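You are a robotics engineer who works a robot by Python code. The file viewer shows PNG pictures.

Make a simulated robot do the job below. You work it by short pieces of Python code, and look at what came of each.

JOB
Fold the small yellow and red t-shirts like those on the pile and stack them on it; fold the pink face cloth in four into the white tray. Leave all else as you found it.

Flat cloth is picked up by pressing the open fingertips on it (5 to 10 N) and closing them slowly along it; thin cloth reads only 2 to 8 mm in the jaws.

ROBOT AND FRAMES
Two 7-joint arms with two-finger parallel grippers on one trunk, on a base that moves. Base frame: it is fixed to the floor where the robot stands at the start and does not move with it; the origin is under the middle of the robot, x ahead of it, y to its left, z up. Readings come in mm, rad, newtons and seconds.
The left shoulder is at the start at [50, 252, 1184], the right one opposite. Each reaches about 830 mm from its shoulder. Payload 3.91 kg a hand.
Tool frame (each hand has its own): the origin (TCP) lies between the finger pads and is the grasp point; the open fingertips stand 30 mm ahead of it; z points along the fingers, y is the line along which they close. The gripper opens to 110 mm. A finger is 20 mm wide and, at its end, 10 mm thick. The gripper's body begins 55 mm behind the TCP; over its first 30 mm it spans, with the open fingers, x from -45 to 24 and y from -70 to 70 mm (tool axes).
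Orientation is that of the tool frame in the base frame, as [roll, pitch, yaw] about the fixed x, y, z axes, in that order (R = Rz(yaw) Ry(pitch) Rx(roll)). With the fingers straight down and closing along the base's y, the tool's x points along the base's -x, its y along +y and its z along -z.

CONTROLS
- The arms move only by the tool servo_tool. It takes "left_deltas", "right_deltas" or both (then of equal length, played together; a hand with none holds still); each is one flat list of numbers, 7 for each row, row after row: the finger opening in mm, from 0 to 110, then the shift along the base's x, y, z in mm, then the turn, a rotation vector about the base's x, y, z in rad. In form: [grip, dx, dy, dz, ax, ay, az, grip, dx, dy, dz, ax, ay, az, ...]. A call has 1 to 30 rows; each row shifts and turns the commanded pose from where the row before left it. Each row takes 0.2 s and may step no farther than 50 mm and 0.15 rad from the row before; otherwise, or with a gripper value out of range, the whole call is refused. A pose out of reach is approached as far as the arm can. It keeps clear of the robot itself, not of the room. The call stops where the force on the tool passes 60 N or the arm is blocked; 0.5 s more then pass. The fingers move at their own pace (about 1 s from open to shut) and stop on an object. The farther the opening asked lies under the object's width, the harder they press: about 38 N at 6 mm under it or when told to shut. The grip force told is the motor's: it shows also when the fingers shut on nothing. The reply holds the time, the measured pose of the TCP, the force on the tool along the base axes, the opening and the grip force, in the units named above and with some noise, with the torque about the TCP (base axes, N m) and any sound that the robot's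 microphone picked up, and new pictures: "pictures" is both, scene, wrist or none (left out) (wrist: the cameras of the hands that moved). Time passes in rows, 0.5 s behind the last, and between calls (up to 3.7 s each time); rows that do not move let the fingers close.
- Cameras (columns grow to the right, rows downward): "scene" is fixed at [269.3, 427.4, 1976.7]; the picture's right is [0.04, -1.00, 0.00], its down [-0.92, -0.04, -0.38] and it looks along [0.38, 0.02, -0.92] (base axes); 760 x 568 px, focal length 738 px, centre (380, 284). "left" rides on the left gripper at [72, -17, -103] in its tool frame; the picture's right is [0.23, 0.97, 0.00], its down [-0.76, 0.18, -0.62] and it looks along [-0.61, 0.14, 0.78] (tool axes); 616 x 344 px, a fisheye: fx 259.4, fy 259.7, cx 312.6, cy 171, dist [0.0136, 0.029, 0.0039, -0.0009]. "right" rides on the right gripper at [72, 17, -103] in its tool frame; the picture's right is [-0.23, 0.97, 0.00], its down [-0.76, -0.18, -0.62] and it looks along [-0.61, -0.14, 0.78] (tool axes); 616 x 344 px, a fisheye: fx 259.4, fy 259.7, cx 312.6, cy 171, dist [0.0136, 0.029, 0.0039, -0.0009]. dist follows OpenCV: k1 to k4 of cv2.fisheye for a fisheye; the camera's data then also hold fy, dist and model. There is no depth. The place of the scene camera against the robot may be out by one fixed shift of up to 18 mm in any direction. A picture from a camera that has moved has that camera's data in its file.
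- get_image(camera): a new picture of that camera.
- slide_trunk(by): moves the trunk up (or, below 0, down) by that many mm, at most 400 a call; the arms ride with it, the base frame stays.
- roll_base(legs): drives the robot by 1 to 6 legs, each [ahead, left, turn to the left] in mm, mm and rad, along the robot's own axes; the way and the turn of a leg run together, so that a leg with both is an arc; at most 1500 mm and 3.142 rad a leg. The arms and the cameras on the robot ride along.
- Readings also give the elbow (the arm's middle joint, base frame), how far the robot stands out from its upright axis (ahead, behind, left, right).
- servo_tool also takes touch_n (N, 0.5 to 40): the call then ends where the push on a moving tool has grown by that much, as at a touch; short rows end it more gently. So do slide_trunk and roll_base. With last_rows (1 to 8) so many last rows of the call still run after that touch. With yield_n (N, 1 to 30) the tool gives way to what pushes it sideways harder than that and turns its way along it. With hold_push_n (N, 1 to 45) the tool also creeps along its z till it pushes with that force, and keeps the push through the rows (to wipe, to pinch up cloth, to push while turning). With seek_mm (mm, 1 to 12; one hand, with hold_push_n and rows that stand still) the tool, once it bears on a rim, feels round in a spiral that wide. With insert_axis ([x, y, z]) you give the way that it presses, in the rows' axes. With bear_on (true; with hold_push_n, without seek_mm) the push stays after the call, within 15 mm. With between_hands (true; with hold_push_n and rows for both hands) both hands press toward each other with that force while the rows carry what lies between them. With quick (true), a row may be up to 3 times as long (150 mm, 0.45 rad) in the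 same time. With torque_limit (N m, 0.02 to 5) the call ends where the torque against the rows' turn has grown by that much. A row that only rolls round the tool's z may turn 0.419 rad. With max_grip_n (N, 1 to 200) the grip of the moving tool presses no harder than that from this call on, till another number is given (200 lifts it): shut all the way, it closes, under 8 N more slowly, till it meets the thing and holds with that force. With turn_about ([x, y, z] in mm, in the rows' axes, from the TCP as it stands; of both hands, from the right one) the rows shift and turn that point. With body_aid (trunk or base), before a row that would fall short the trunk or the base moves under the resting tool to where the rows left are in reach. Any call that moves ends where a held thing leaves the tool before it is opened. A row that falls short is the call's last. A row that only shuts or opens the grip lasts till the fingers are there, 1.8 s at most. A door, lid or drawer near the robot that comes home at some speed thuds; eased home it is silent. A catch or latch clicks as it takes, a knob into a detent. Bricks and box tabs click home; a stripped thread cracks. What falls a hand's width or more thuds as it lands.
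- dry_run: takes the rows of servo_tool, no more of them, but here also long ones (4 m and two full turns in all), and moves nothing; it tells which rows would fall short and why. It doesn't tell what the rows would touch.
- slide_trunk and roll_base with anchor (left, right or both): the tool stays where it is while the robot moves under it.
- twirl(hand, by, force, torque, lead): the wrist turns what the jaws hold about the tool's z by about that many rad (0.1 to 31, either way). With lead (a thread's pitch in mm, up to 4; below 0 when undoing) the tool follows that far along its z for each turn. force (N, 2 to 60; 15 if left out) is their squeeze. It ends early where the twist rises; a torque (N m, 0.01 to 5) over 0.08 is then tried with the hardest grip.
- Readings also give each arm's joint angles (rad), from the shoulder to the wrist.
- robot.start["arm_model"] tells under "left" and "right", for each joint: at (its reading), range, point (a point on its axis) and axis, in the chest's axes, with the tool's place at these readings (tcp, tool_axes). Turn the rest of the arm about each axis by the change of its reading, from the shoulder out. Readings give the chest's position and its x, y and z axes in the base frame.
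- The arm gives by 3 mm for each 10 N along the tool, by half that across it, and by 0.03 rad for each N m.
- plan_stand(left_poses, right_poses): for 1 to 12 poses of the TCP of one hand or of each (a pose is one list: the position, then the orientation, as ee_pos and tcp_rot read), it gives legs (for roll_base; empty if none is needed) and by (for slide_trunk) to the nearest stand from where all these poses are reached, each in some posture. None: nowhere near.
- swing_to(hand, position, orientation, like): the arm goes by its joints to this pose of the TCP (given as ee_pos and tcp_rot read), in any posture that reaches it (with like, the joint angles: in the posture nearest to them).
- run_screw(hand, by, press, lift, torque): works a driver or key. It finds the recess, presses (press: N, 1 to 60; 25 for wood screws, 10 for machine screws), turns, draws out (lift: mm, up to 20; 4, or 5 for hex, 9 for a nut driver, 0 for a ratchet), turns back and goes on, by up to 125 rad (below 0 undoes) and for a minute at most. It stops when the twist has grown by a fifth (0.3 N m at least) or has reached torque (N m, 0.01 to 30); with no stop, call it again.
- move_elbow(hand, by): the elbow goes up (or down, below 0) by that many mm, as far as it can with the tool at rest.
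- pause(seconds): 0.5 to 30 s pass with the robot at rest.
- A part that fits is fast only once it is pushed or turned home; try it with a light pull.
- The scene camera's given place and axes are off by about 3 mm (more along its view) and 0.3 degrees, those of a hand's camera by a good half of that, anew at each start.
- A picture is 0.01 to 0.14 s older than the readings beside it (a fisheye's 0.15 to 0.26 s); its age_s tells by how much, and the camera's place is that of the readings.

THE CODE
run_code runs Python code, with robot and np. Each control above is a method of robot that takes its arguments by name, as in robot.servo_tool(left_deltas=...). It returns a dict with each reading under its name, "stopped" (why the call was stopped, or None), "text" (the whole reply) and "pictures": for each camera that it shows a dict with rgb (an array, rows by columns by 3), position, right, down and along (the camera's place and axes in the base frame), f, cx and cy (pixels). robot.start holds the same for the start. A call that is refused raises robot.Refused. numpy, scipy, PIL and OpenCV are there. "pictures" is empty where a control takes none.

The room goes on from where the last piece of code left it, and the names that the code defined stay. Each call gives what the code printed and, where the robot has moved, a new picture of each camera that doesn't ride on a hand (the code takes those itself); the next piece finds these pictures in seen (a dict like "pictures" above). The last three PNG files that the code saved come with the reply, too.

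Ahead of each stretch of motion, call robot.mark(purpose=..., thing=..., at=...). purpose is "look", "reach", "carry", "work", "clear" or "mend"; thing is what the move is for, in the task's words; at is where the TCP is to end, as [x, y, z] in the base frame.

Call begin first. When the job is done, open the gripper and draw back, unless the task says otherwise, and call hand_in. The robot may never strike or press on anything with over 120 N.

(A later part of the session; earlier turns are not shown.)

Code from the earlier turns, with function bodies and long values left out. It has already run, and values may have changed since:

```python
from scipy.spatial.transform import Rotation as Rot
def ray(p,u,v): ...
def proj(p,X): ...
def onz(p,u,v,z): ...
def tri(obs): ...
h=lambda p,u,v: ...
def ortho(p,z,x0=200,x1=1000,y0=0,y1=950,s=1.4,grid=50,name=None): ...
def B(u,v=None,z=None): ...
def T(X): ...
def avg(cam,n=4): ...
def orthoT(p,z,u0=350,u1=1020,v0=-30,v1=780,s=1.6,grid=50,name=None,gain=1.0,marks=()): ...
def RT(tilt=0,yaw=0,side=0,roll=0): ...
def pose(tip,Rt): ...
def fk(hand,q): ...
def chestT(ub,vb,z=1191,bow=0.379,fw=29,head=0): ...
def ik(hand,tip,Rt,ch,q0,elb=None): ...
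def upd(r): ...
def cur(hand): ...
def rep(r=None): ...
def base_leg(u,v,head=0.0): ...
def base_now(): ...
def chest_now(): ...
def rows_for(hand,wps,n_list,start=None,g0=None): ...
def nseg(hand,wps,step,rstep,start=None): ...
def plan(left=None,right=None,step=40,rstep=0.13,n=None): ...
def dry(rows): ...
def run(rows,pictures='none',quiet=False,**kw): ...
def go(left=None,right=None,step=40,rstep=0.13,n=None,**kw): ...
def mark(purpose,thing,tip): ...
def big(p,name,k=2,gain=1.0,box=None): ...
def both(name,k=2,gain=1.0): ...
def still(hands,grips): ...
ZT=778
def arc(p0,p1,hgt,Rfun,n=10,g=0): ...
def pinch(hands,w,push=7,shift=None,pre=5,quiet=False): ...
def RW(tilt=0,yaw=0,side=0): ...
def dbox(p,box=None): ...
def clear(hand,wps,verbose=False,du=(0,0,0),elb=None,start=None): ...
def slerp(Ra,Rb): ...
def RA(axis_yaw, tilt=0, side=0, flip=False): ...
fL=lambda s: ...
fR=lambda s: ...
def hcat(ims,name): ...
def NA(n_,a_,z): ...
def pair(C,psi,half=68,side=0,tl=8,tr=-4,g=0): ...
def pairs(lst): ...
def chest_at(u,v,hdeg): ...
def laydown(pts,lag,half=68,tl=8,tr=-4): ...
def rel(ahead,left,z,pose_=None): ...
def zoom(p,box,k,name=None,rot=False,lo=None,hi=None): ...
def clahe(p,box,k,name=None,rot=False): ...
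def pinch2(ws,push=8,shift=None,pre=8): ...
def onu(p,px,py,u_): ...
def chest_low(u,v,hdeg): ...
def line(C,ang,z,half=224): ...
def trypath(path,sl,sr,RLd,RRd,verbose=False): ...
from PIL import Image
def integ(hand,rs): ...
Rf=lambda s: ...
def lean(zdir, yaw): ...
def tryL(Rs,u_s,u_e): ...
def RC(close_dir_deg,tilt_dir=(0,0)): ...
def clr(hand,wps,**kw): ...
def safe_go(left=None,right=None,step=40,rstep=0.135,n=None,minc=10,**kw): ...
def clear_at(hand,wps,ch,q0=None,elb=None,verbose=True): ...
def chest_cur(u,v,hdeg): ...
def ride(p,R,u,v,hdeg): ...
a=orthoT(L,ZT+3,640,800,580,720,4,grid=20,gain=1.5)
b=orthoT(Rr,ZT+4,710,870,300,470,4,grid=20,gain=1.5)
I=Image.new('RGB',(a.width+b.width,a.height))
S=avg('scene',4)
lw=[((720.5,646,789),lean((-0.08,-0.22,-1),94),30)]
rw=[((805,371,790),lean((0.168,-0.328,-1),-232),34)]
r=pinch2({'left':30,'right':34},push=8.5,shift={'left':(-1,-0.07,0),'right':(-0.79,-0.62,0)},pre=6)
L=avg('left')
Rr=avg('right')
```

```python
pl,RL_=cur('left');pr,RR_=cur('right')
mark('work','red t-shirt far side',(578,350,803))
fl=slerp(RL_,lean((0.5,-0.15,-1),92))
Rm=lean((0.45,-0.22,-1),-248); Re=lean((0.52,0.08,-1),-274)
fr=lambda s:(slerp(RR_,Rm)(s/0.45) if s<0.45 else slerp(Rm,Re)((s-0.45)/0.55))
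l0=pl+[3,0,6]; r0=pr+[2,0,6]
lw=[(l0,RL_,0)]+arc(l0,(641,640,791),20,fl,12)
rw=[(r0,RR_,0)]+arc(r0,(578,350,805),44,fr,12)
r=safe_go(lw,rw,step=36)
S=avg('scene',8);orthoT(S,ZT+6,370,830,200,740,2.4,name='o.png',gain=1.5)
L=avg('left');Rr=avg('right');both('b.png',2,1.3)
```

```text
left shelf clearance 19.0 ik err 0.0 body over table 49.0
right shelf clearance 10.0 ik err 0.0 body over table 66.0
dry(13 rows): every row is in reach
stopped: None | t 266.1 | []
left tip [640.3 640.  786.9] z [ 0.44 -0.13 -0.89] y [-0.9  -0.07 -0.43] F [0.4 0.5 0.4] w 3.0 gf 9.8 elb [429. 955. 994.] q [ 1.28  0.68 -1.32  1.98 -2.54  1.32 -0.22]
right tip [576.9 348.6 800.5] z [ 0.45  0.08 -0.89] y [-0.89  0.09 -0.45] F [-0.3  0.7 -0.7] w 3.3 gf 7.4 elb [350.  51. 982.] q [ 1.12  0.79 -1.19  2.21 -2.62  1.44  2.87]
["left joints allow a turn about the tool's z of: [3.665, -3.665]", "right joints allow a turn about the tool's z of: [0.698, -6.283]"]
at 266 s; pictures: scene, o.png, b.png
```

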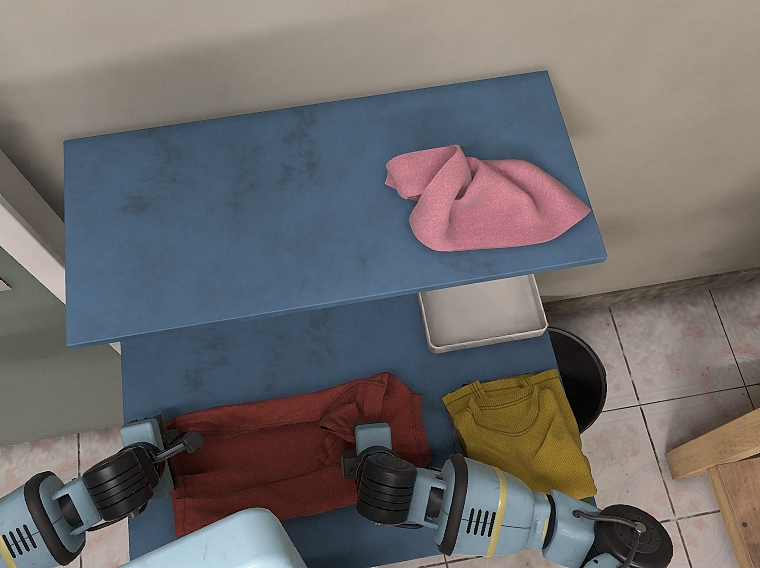

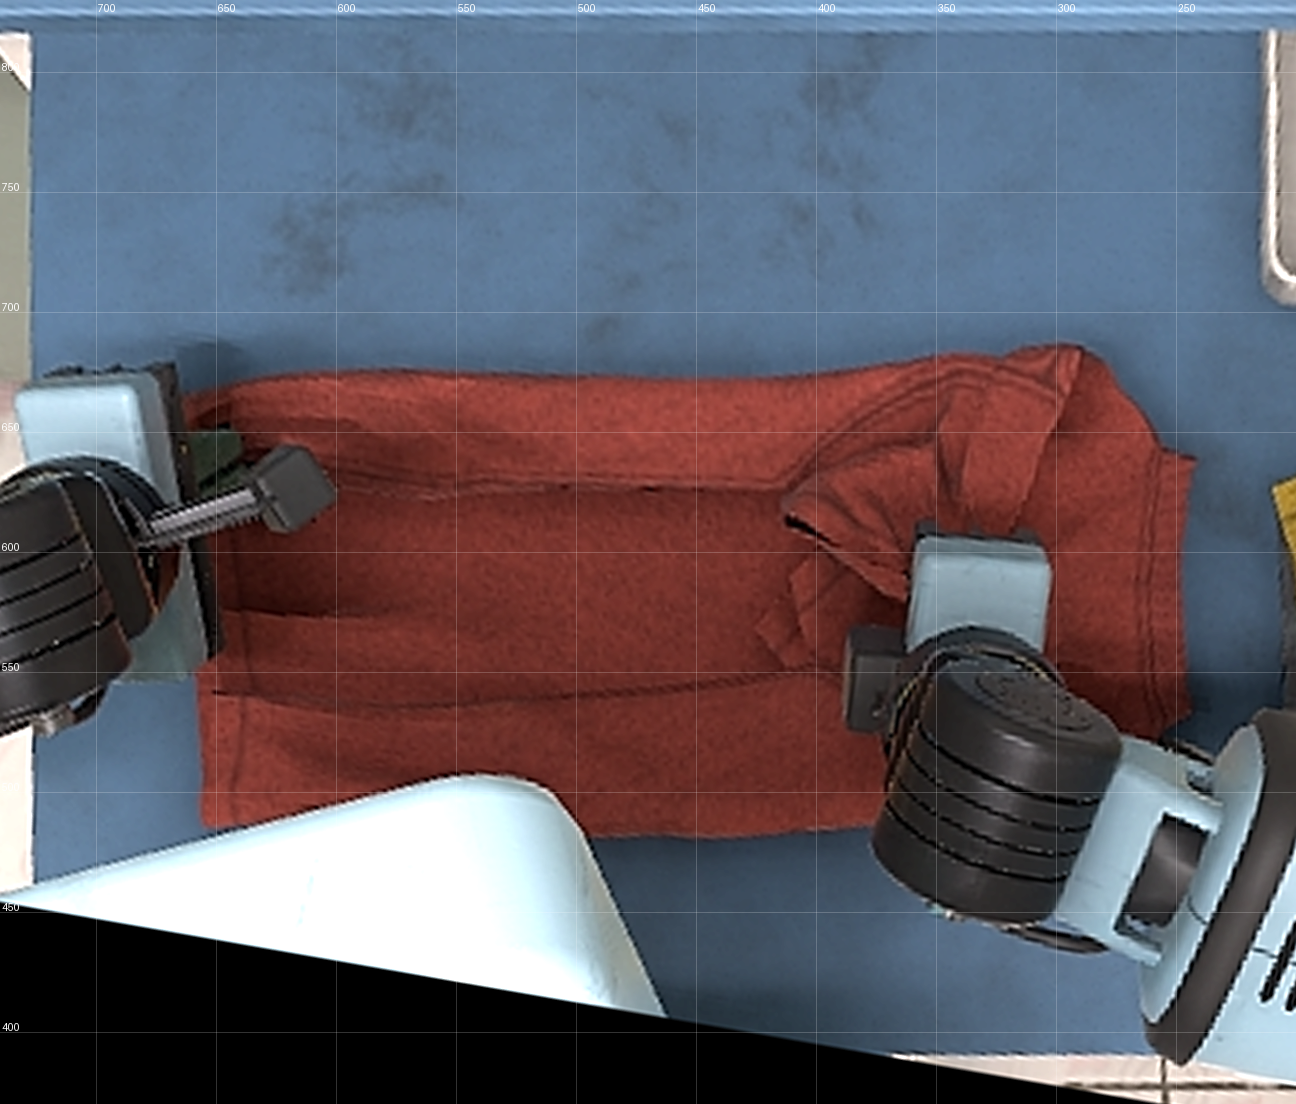

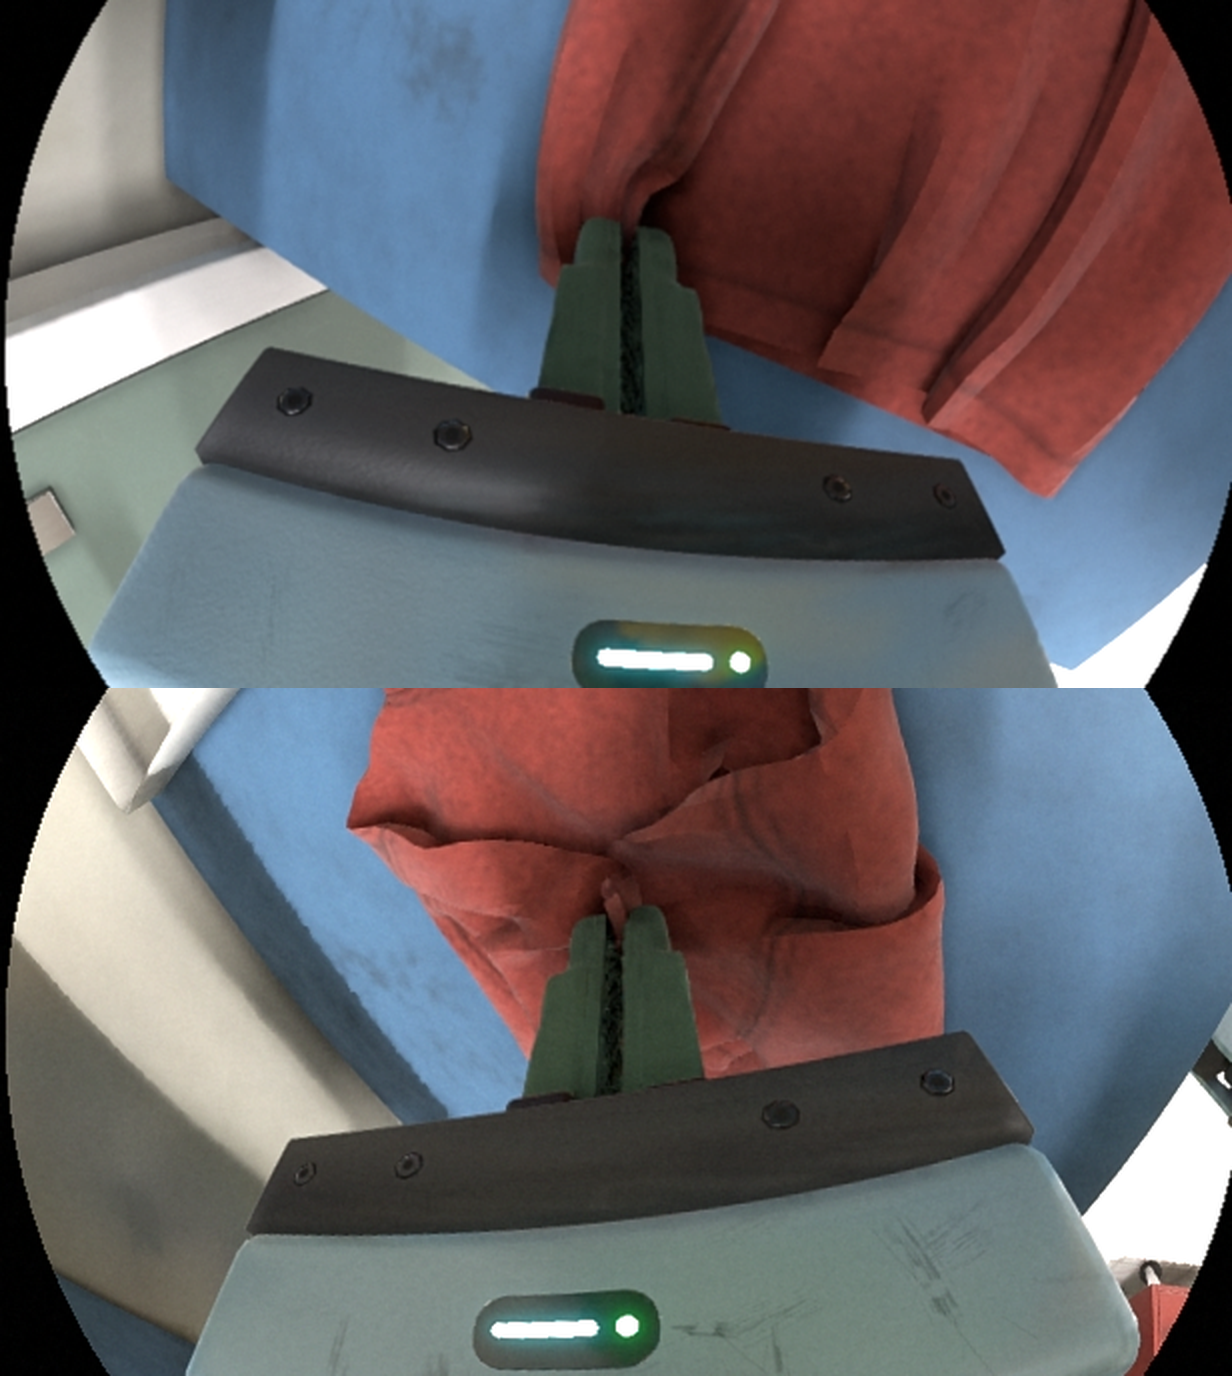

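```python
mark('work','red t-shirt far side',(550,352,802))
lw=[((633,640,790),lean((0.45,-0.15,-1),92),0),((626,640,790),lean((0.35,-0.15,-1),92),0),((622,640,793),lean((0.13,-0.15,-1),92),24),((612,640,792),lean((0.07,-0.15,-1),91),24),((595,640,792),lean((0.03,-0.15,-1),90),24),((576,640,792),lean((0,-0.15,-1),90),24),((560,642,825),lean((0.03,-0.12,-1),78),30)]
rw=[((564,351,803),lean((0.47,0.08,-1),-274),0),((553,352,803),lean((0.35,0.08,-1),-274),0),((549,353,804),lean((0.13,0.08,-1),-273),24),((538,354,803),lean((0.07,0.08,-1),-272),24),((521,356,802),lean((0.03,0.08,-1),-270),24),((503,358,802),lean((0,0.08,-1),-268),24),((500,366,838),lean((0,0.08,-1),-256),30)]
r=safe_go(lw,rw,step=20)
S=avg('scene',8);orthoT(S,ZT+6,370,830,200,740,2.4,name='o.png',gain=1.5)
L=avg('left');Rr=avg('right');both('b.png',2,1.3)
```

```text
left shelf clearance 75.0 ik err 0.0 body over table 52.0
right shelf clearance 134.0 ik err 0.0 body over table 69.0
dry(10 rows): every row is in reach
stopped: None | t 268.5 | []
left tip [559.8 642.2 824.5] z [ 0.03 -0.12 -0.99] y [-0.98  0.21 -0.05] F [-0.1  0.3 -0.1] w 30.0 gf 0.0 elb [ 446.  957. 1022.] q [ 1.39  0.68 -1.28  2.04 -2.01  1.56 -0.48]
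right tip [500.3 366.  838.6] z [ 0.    0.08 -1.  ] y [-0.97 -0.24 -0.02] F [-0.3  0.3 -0.2] w 30.3 gf 0.0 elb [ 387.   66. 1002.] q [ 1.26  0.73 -1.15  2.21 -2.02  1.72  2.61]
["left joints allow a turn about the tool's z of: [2.618, -3.665]", "right joints allow a turn about the tool's z of: [0.524, -5.76]"]
at 268 s; pictures: scene, o.png, b.png
```

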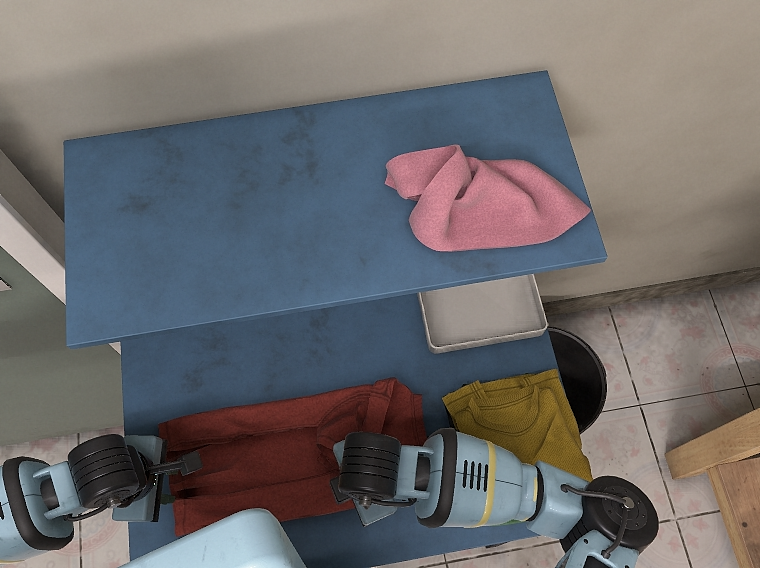

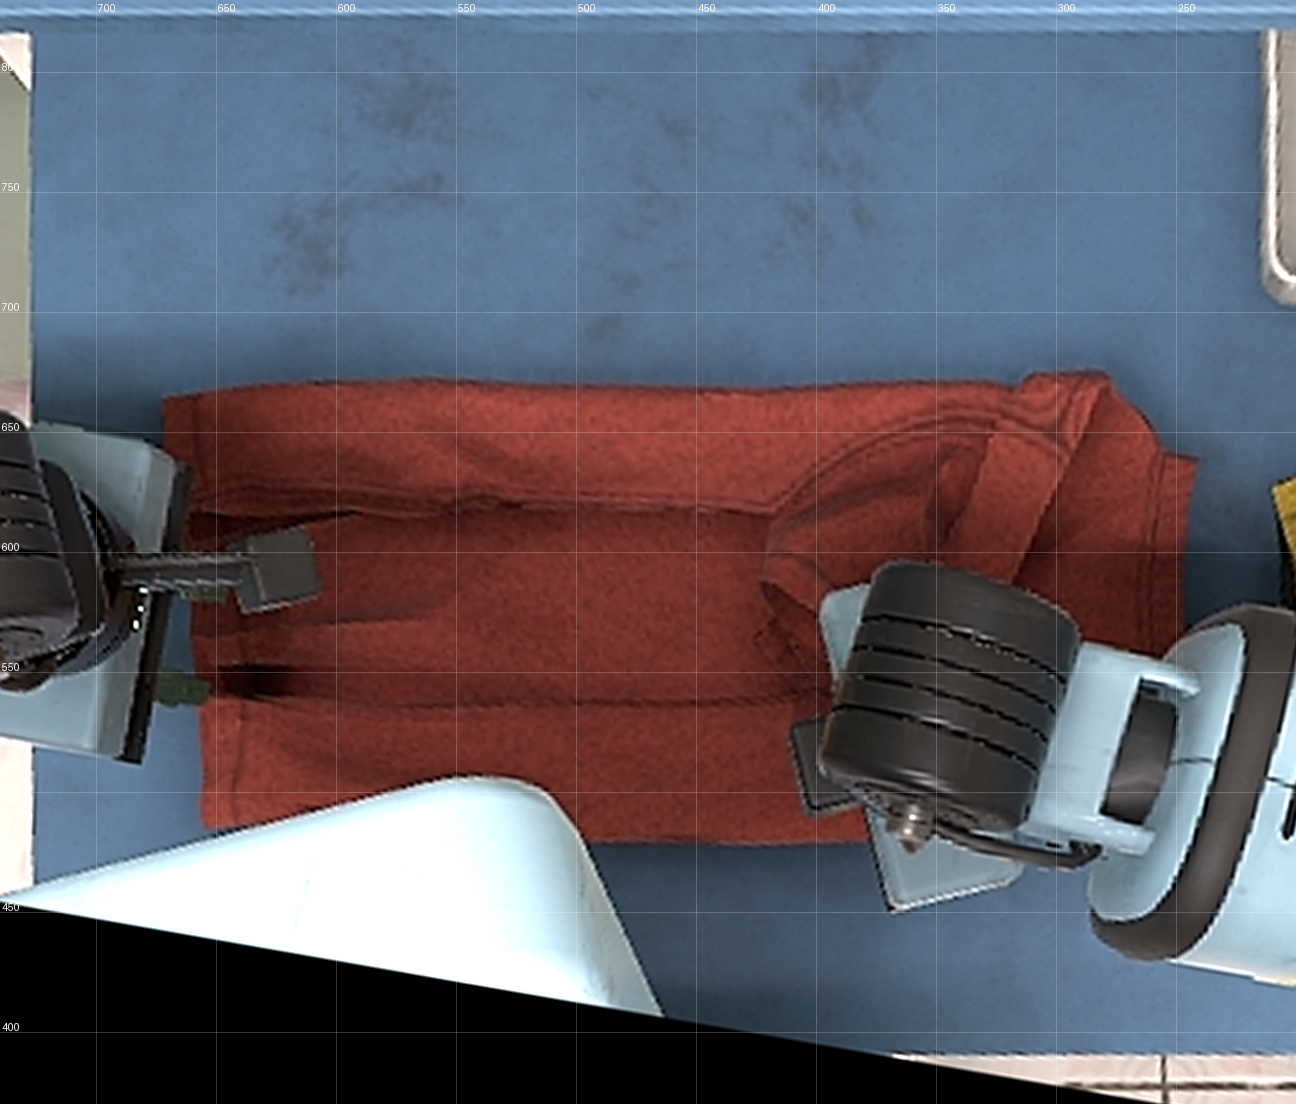

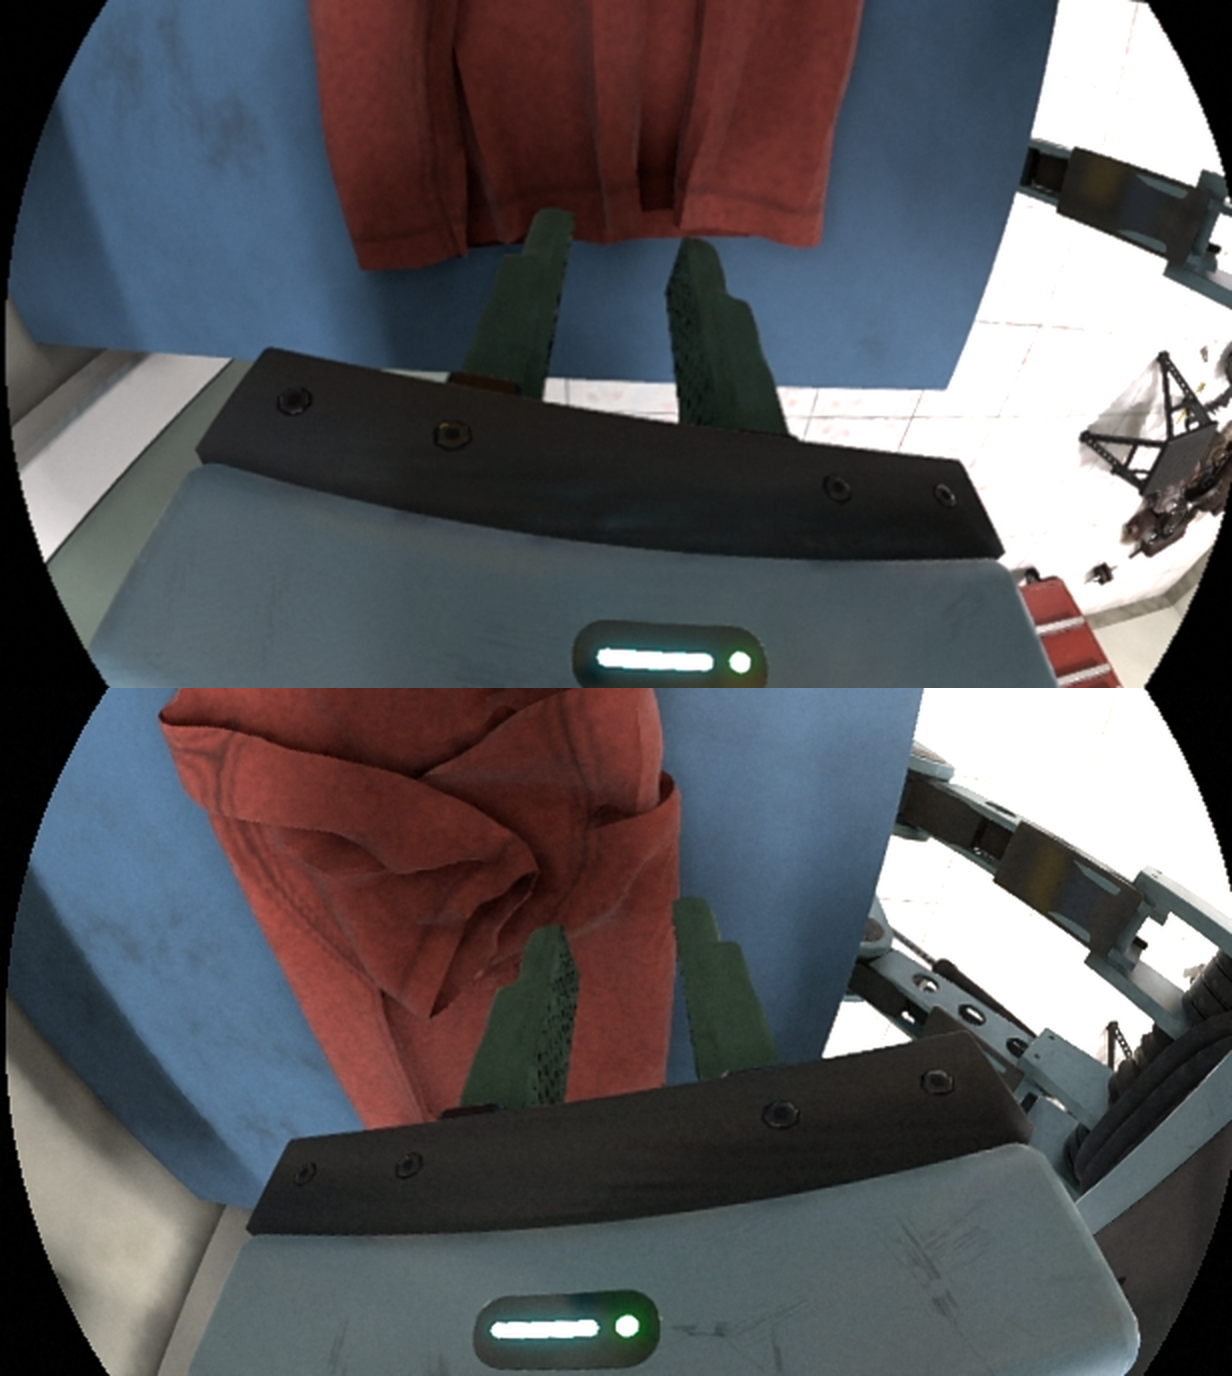

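```python
orthoT(L,ZT+6,450,710,560,720,4,grid=10,gain=1.6,name='o3.png')
orthoT(Rr,ZT+10,450,710,230,480,4,grid=20,gain=1.3,name='o.png')
print(RA(2,8,0)[:,2],RA(2,-4,0)[:,2],RA(2,0,10)[:,2])
def hem_w(side0=0):
    lw=[((502,642,781),RA(2,8,0),0),((506,600,835),RA(2,8,0),0),((510,470,857),RA(2,8,8),0),((514,350,835),RA(2,8,16),0),((516,300,812),RA(2,8,20),0),((517,250,812),RA(2,8,5),0)]
    rw=[((652,652,781),RA(2,-3,0),0),((655,610,835),RA(2,-3,0),0),((659,478,857),RA(2,0,8),0),((663,356,835),RA(2,-2,16),0),((665,305,812),RA(2,-3,20),0),((666,255,812),RA(2,-3,5),0)]
    return lw,rw
lw,rw=hem_w()
for (u_,v_,hh) in ((135.5,530,-2),(150,560,-2),(150,590,-8),(150,540,-8),(140,640,-8),(130,430,-12)):
    ch=chest_cur(u_,v_,hh)
    q,a=clear_at('right',rw,ch,q0=[1.5,0.3,-1.3,1.3,-2.1,1.6,-2.0],verbose=False); q2,b=clear_at('left',lw,ch,q0=[1.4,0.6,-1.3,2,-2.1,1.6,-1.5],verbose=False)
    print(u_,v_,hh,[(round(x[0]),round(x[1])) for x in a],[(round(x[0]),round(x[1])) for x in b],q.round(2),q2.round(2))
```

```text
[ 0.14  0.   -0.99] [-0.07 -0.   -1.  ] [-0.01  0.17 -0.98]
135.5 530 -2 [(41, 2), (-7, 0), (-13, 0), (-5, 0), (19, 0), (7, 0)] [(190, 0), (172, 0), (153, 0), (164, 15), (170, 63), (169, 58)] [ 1.61  0.75 -1.42  1.49 -1.73  1.43 -2.49] [ 1.54 -0.38 -1.57  1.19 -2.16  1.47 -1.51]
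150 560 -2 [(40, 0), (-7, 0), (-13, 0), (-5, 0), (19, 0), (7, 0)] [(190, 0), (169, 0), (146, 0), (160, 37), (168, 84), (167, 80)] [ 1.39  0.78 -1.09  1.54 -1.88  1.58 -2.56] [ 1.52 -0.38 -1.57  1.23 -2.18  1.42 -1.48]
150 590 -8 [(40, 0), (-7, 0), (-13, 0), (-5, 0), (19, 0), (7, 0)] [(186, 0), (158, 0), (131, 0), (148, 32), (156, 80), (156, 76)] [ 1.44  0.65 -1.11  1.38 -1.91  1.61 -2.69] [ 1.56 -0.38 -1.57  1.15 -2.14  1.4  -1.45]
150 540 -8 [(44, 15), (-7, 0), (-13, 0), (-5, 0), (19, 0), (7, 0)] [(189, 0), (163, 0), (126, 0), (157, 0), (158, 44), (156, 39)] [ 1.61  0.62 -1.4   1.42 -1.76  1.47 -2.54] [ 1.57 -0.38 -1.57  1.15 -2.13  1.53 -1.44]
140 640 -8 [(40, 0), (-7, 0), (-13, 0), (-5, 0), (19, 0), (7, 0)] [(185, 0), (159, 0), (147, 0), (155, 69), (163, 117), (165, 113)] [ 1.46  0.68 -1.09  1.26 -1.89  1.59 -2.84] [ 1.57 -0.38 -1.57  1.12 -2.15  1.27 -1.47]
130 430 -12 [(86, 109), (41, 78), (-13, 0), (-5, 0), (19, 0), (7, 0)] [(190, 0), (172, 0), (123, 0), (122, 0), (141, 0), (144, 0)] [ 1.7   0.25 -1.53  1.19 -1.72  1.43 -2.45] [ 1.51 -0.11 -1.49  1.46 -2.18  1.75 -1.39]
at 268 s; pictures: o3.png, o.png
```

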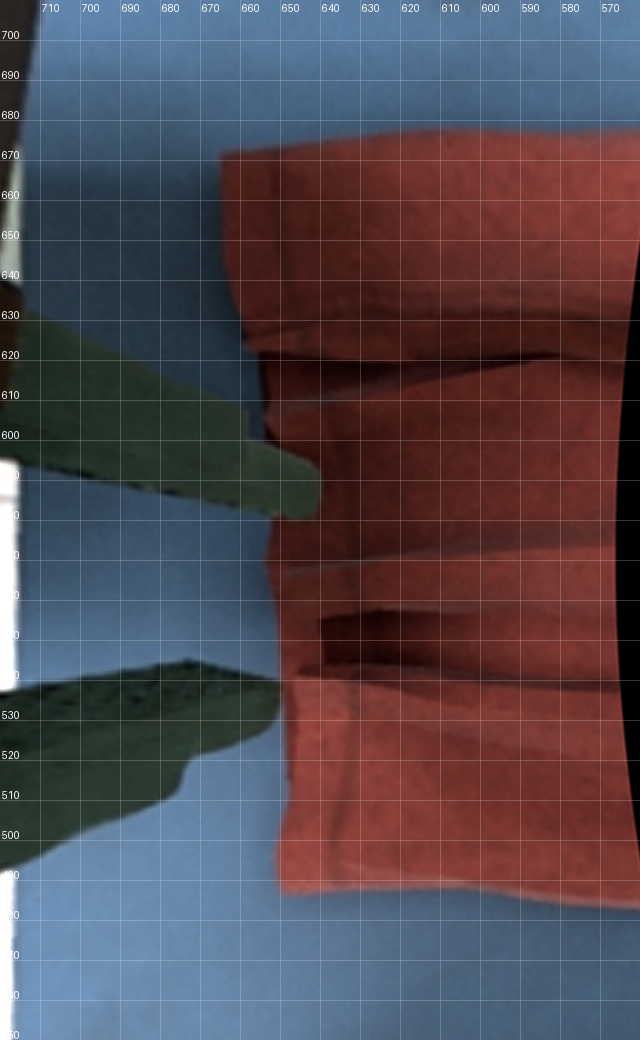

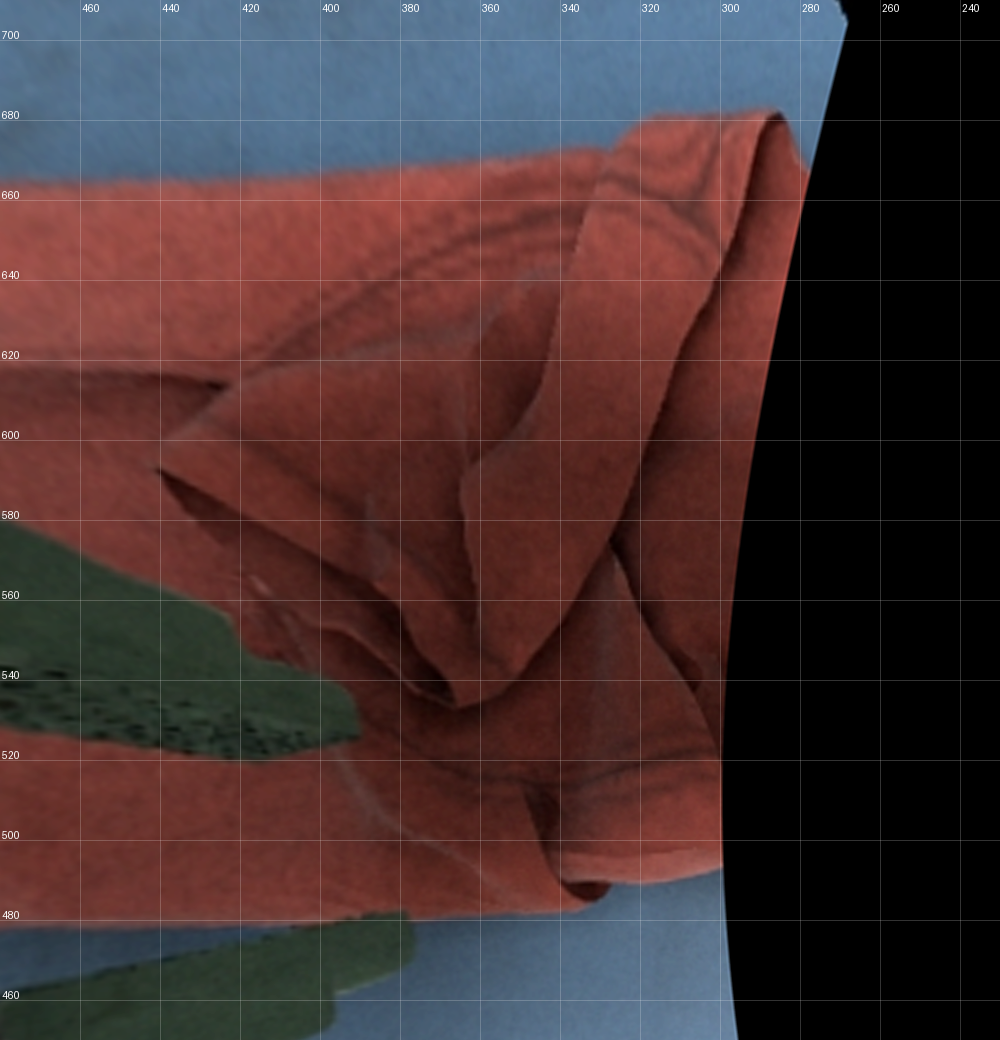

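```python
pl,RL_=cur('left');pr,RR_=cur('right')
def rollz(R,deg): return R@Rot.from_euler('z',deg,degrees=True).as_matrix()
Rl1=RA(2,13,-3); Rr1=RA(2,5,-3)
rw=[];N=12
tot=-256.0
for i in range(1,N+1):
    s=i/N; rw.append((pr+(np.array([622,600,836])-pr)*s,rollz(RR_,tot*s),46))
rw.append(((655,650,818),Rr1,46))
fl=slerp(RL_,Rl1)
lw=[(pl+(np.array([501,631,822])-pl)*min(1,i/10),fl(min(1,i/11)),46) for i in range(1,N+1)]+[((501,631,818),Rl1,46)]
print(rw[N-1][1].round(2),Rr1.round(2))
rows={'left':rows_for('left',lw,[1]*N+[3]),'right':rows_for('right',rw,[1]*N+[3])}
cl=clr('left',lw);cr=clr('right',rw);d=dry(rows)
print(max(np.linalg.norm(r_[4:]) for r_ in rows['left']),max(np.linalg.norm(r_[4:]) for r_ in rows['right']))
if min(cl,cr)>=10 and 'every row' in d['text']:
    mark('reach','red t-shirt hem',(655,650,818))
    r=run(rows)
    L=avg('left');Rr=avg('right');both('b.png',2,1.3)
    hcat([orthoT(L,ZT+6,450,600,580,700,5,grid=10,gain=1.6),orthoT(Rr,ZT+6,580,730,580,700,5,grid=10,gain=1.6)],'o3.png')
    S=avg('scene',8);orthoT(S,ZT+8,420,730,200,740,2.4,name='o.png',gain=1.5)
```

```text
[[-1.   -0.    0.  ]
 [-0.    1.    0.08]
 [-0.    0.08 -1.  ]] [[-1.   -0.03  0.09]
 [-0.04  1.   -0.05]
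 [-0.09 -0.05 -0.99]]
left shelf clearance 106.0 ik err 0.0 body over table 112.0
right shelf clearance 27.0 ik err 0.0 body over table 118.0
dry(15 rows): every row is in reach
0.12250547398273318 0.372336907092124
Traceback (most recent call last):
  File "code105", line 17, in <module>
    r=run(rows)
  File "code9", line 45, in run
    r=upd(robot.servo_tool(pictures=pictures if i+sz>=N else 'none',**a,**kw))
          ~~~~~~~~~~~~~~~~^^^^^^^^^^^^^^^^^^^^^^^^^^^^^^^^^^^^^^^^^^^^^^^^^^^
Refused: row 1 steps farther than a row can; nothing moved
at 268 s; pictures: scene
```

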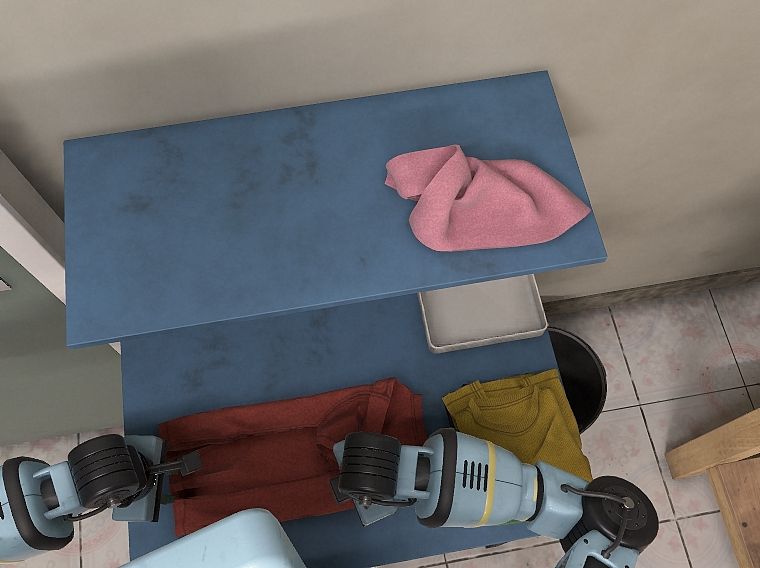

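```python
rw=[];N=18
for i in range(1,N+1):
    s=i/N; rw.append((pr+(np.array([622,600,836])-pr)*s,rollz(RR_,tot*s),46))
lw=[(pl+(np.array([501,631,824])-pl)*s,fl(s),46) for s in np.arange(1,N+1)/N]
rows={'left':rows_for('left',lw,[1]*N),'right':rows_for('right',rw,[1]*N)}
d=dry(rows)
if 'every row' in d['text']:
    mark('reach','red t-shirt hem',(655,650,818))
    r=run(rows,quick=True,quiet=True)
    r=safe_go([((501,631,818),Rl1,46)],[((655,650,818),Rr1,46)],step=25)
    L=avg('left');Rr=avg('right');both('b.png',2,1.3)
    hcat([orthoT(L,ZT+6,450,600,580,700,5,grid=10,gain=1.6),orthoT(Rr,ZT+6,580,730,580,700,5,grid=10,gain=1.6)],'o3.png')
    S=avg('scene',8);orthoT(S,ZT+8,420,730,200,740,2.4,name='o.png',gain=1.5)
```

```text
dry(18 rows): every row is in reach
["left joints allow a turn about the tool's z of: [2.269, -4.887]", "right joints allow a turn about the tool's z of: [5.236, -1.047]"]
left shelf clearance 196.0 ik err 0.0 body over table 112.0
right shelf clearance 27.0 ik err 0.0 body over table 118.0
dry(3 rows): every row is in reach
stopped: None | t 274.2 | []
left tip [500.7 631.3 817.9] z [ 0.23 -0.04 -0.97] y [-0.03  1.   -0.05] F [0.2 0.1 0.2] w 45.9 gf 0.1 elb [ 465.  947. 1046.] q [ 1.54  0.65 -1.63  2.31 -2.28  1.56 -1.4 ]
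right tip [654.8 650.8 818.3] z [ 0.09 -0.04 -1.  ] y [-0.03  1.   -0.05] F [-0.5  0.4  0.1] w 46.6 gf 0.0 elb [ 489.  394. 1094.] q [ 1.75 -0.31 -1.69  0.86 -1.81  1.4  -2.  ]
["left joints allow a turn about the tool's z of: [2.269, -4.887]", "right joints allow a turn about the tool's z of: [4.014, -0.873]"]
at 274 s; pictures: scene, b.png, o3.png, o.png
```

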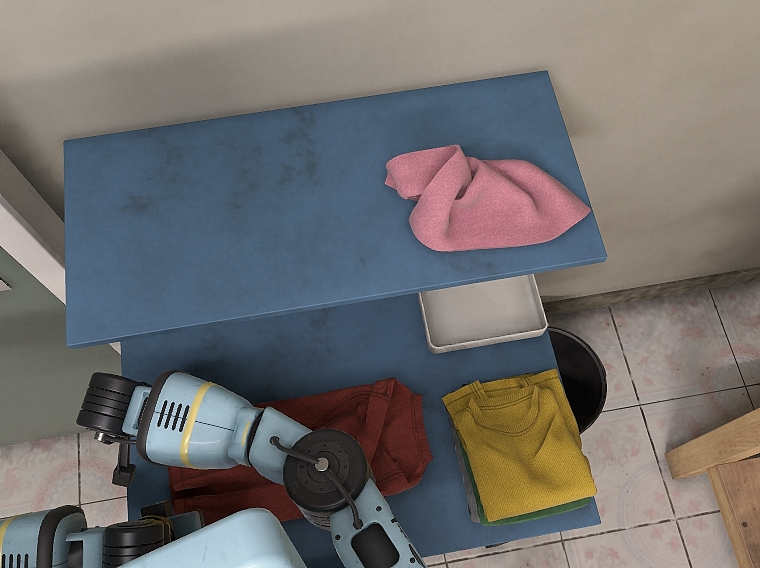

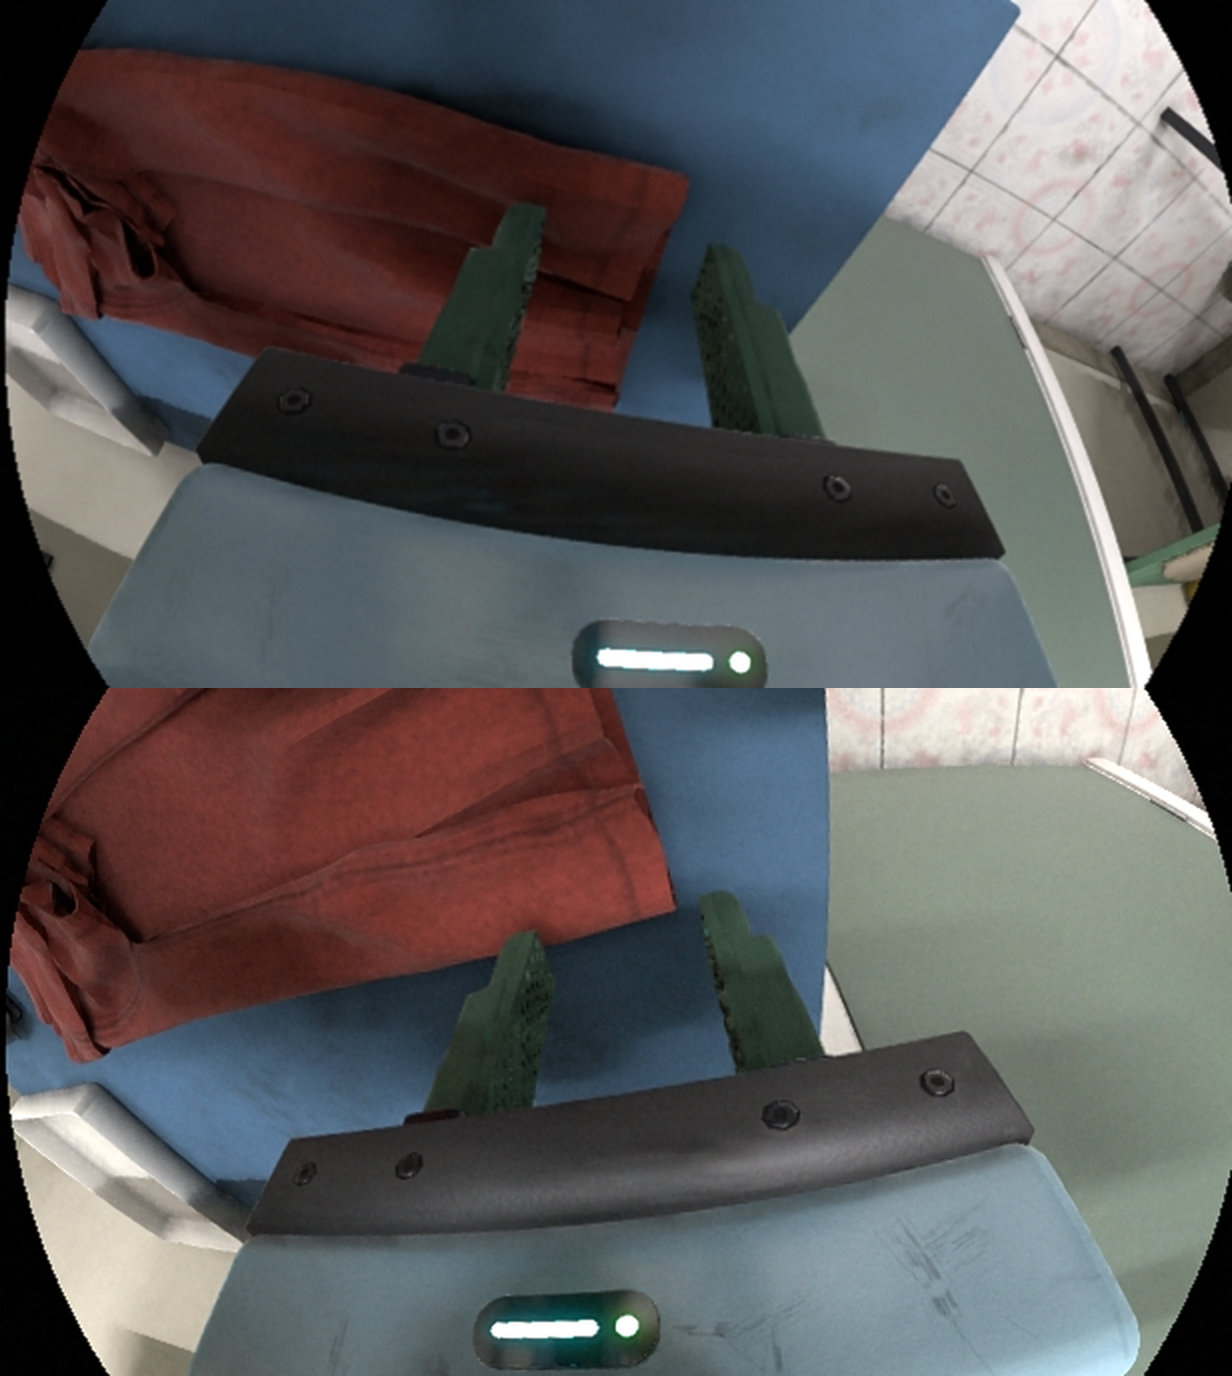

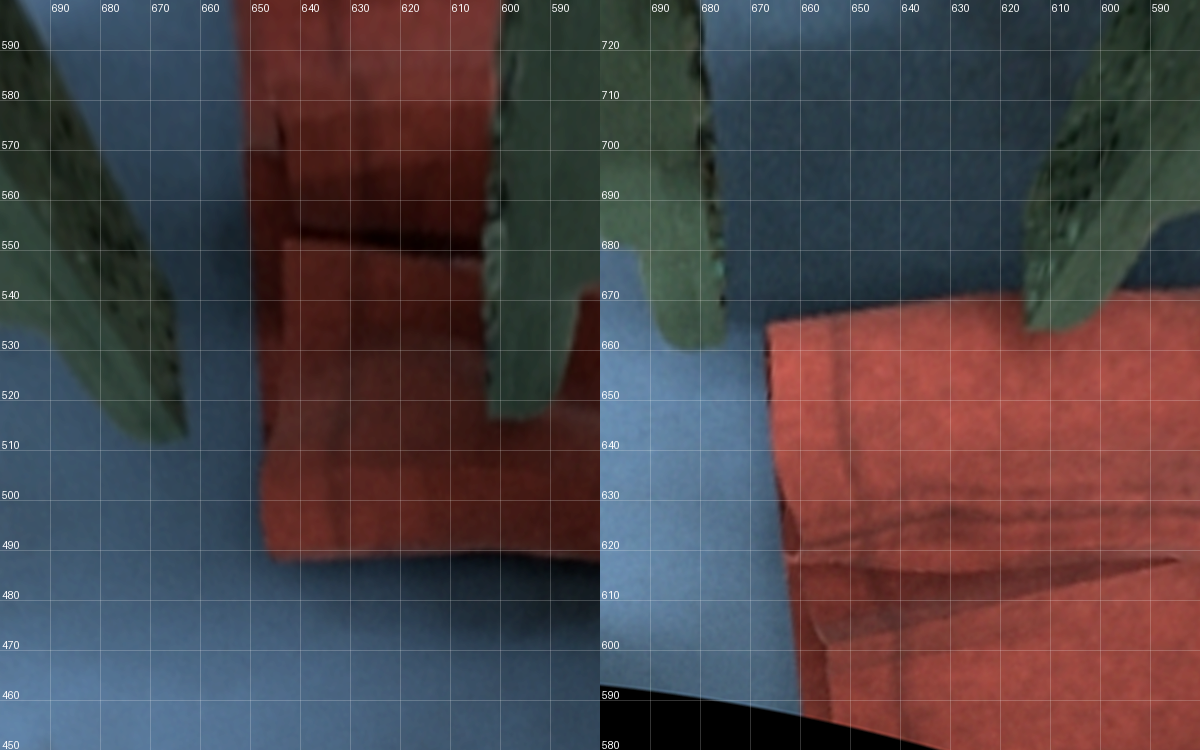

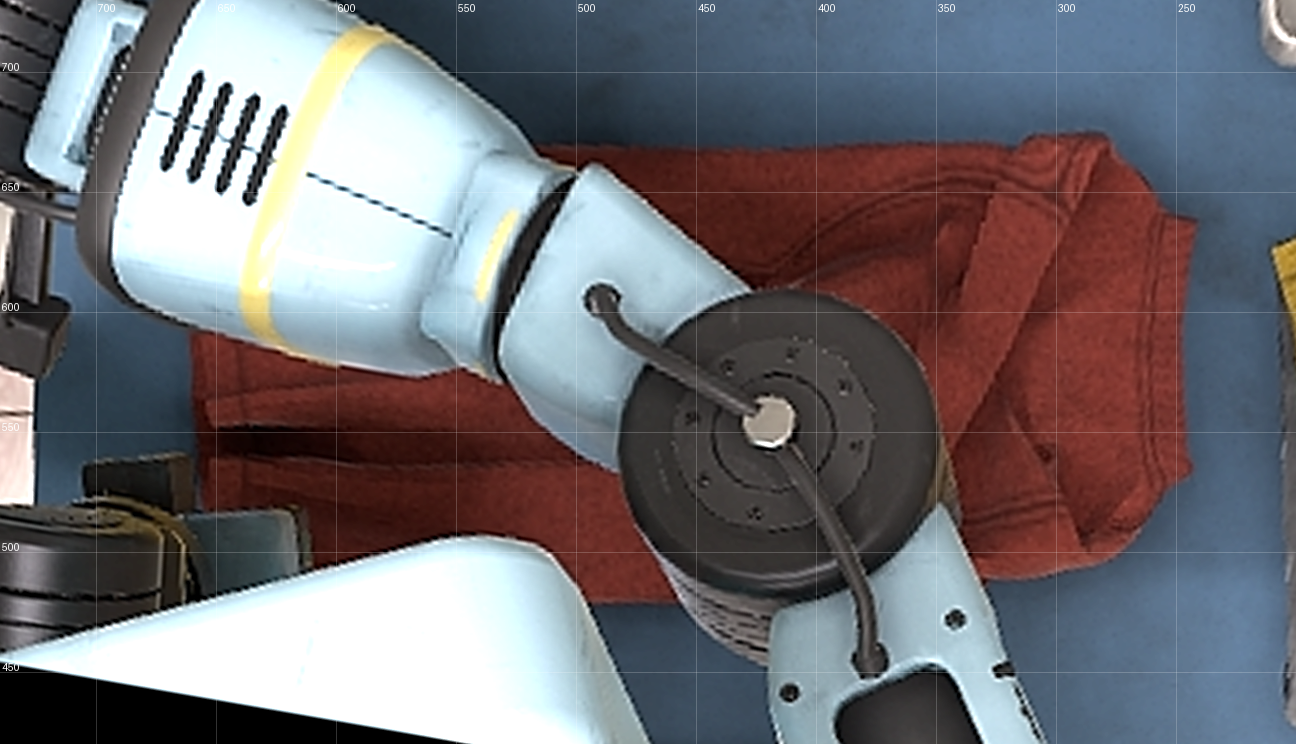

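```python
mark('reach','red t-shirt hem',(655,647,782))
Rl1=RA(2,11,-5); Rr1=RA(2,5,-5)
r=safe_go([((500,629.5,792),Rl1,46)],[((655,647.5,792),Rr1,46)],step=14,quiet=True)
r=pinch2({'left':46,'right':46},push=9,shift={'left':(0.03,-1,0),'right':(0.03,-1,0)},pre=6)
L=avg('left');Rr=avg('right');both('b.png',2,1.4)
```

```text
left shelf clearance 199.0 ik err 0.0 body over table 85.0
right shelf clearance 47.0 ik err 0.0 body over table 89.0
dry(2 rows): right hand would fall short: row 1, 2 (row 1: the arm would meet the robot's body; short by 11.0 mm and 0.017 rad; the last pose is in reach with the trunk moved by -50.0 mm; with body_aid the robot looks for a place from which the rows are in reach)
NOT RUN
Traceback (most recent call last):
  File "code107", line 3, in <module>
    r=safe_go([((500,629.5,792),Rl1,46)],[((655,647.5,792),Rr1,46)],step=14,quiet=True)
  File "code91", line 12, in safe_go
    print('NOT RUN'); raise SystemError('not run')
                      ^^^^^^^^^^^^^^^^^^^^^^^^^^^^
SystemError: not run
at 274 s; pictures: scene
```

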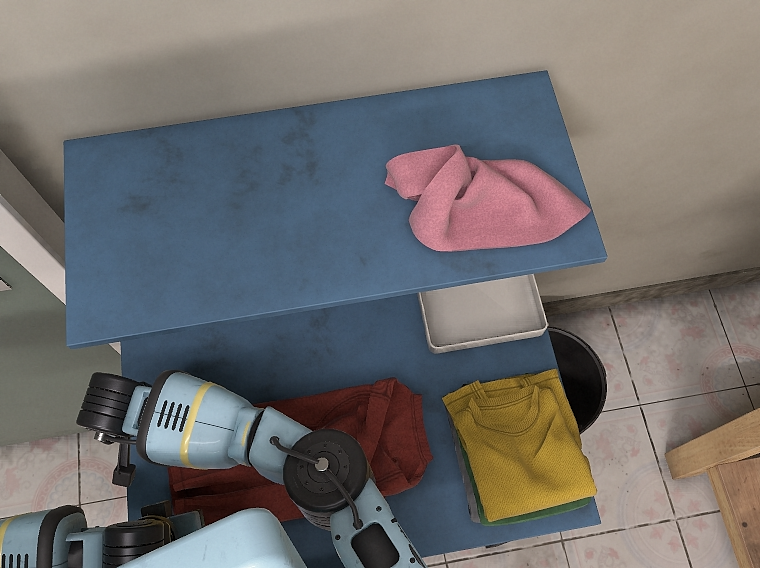

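```python
r=upd(robot.slide_trunk(by=-45,anchor='both')); rep(r); print(chest_now()[0])
r=safe_go([((500,629.5,792),Rl1,46)],[((655,647.5,792),Rr1,46)],step=14,quiet=True)
dry(plan([((500,629.5,778),Rl1,46)],[((656,647.5,778),Rr1,46)]))
r=pinch2({'left':46,'right':46},push=9,shift={'left':(0.03,-1,0),'right':(0.03,-1,0)},pre=6)
L=avg('left');Rr=avg('right');both('b.png',2,1.4)
```

```text
stopped: None | t 275.6 | []
left tip [501.3 631.4 818.9] z [ 0.23 -0.04 -0.97] y [-0.04  1.   -0.05] F [-0.3  0.2  0.1] w 45.9 gf 0.0 elb [ 484.  946. 1012.] q [ 1.67  0.65 -1.52  2.41 -2.16  1.68 -1.35]
right tip [655.  650.9 819.6] z [ 0.09 -0.04 -1.  ] y [-0.03  1.   -0.05] F [-0.1  0.4 -0.1] w 46.6 gf 0.0 elb [ 510.  380. 1064.] q [ 1.88 -0.27 -1.59  1.01 -1.83  1.51 -1.92]
[ 189.1   527.09 1130.  ]
left shelf clearance 198.0 ik err 0.0 body over table 85.0
right shelf clearance 47.0 ik err 0.0 body over table 89.0
dry(3 rows): every row is in reach
["left joints allow a turn about the tool's z of: [2.269, -4.712]", "right joints allow a turn about the tool's z of: [3.665, -0.175]"]
dry(1 rows): every row is in reach
stopped: None | t 280.7 | []
left tip [502.9 607.8 782.1] z [ 0.2  -0.08 -0.98] y [-0.03  1.   -0.09] F [0.4 1.7 7.5] w 4.1 gf 37.6 elb [482. 933. 989.] q [ 1.59  0.61 -1.56  2.31 -2.24  1.59 -1.38]
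right tip [655.9 626.7 779.2] z [ 0.09 -0.08 -0.99] y [-0.04  1.   -0.09] F [-0.5  1.5  8.6] w 4.1 gf 38.1 elb [ 510.  367. 1045.] q [ 1.83 -0.23 -1.65  1.02 -1.86  1.48 -1.93]
["left joints allow a turn about the tool's z of: [2.269, -4.887]", "right joints allow a turn about the tool's z of: [5.061, -1.047]"]
at 281 s; pictures: scene, b.png
```

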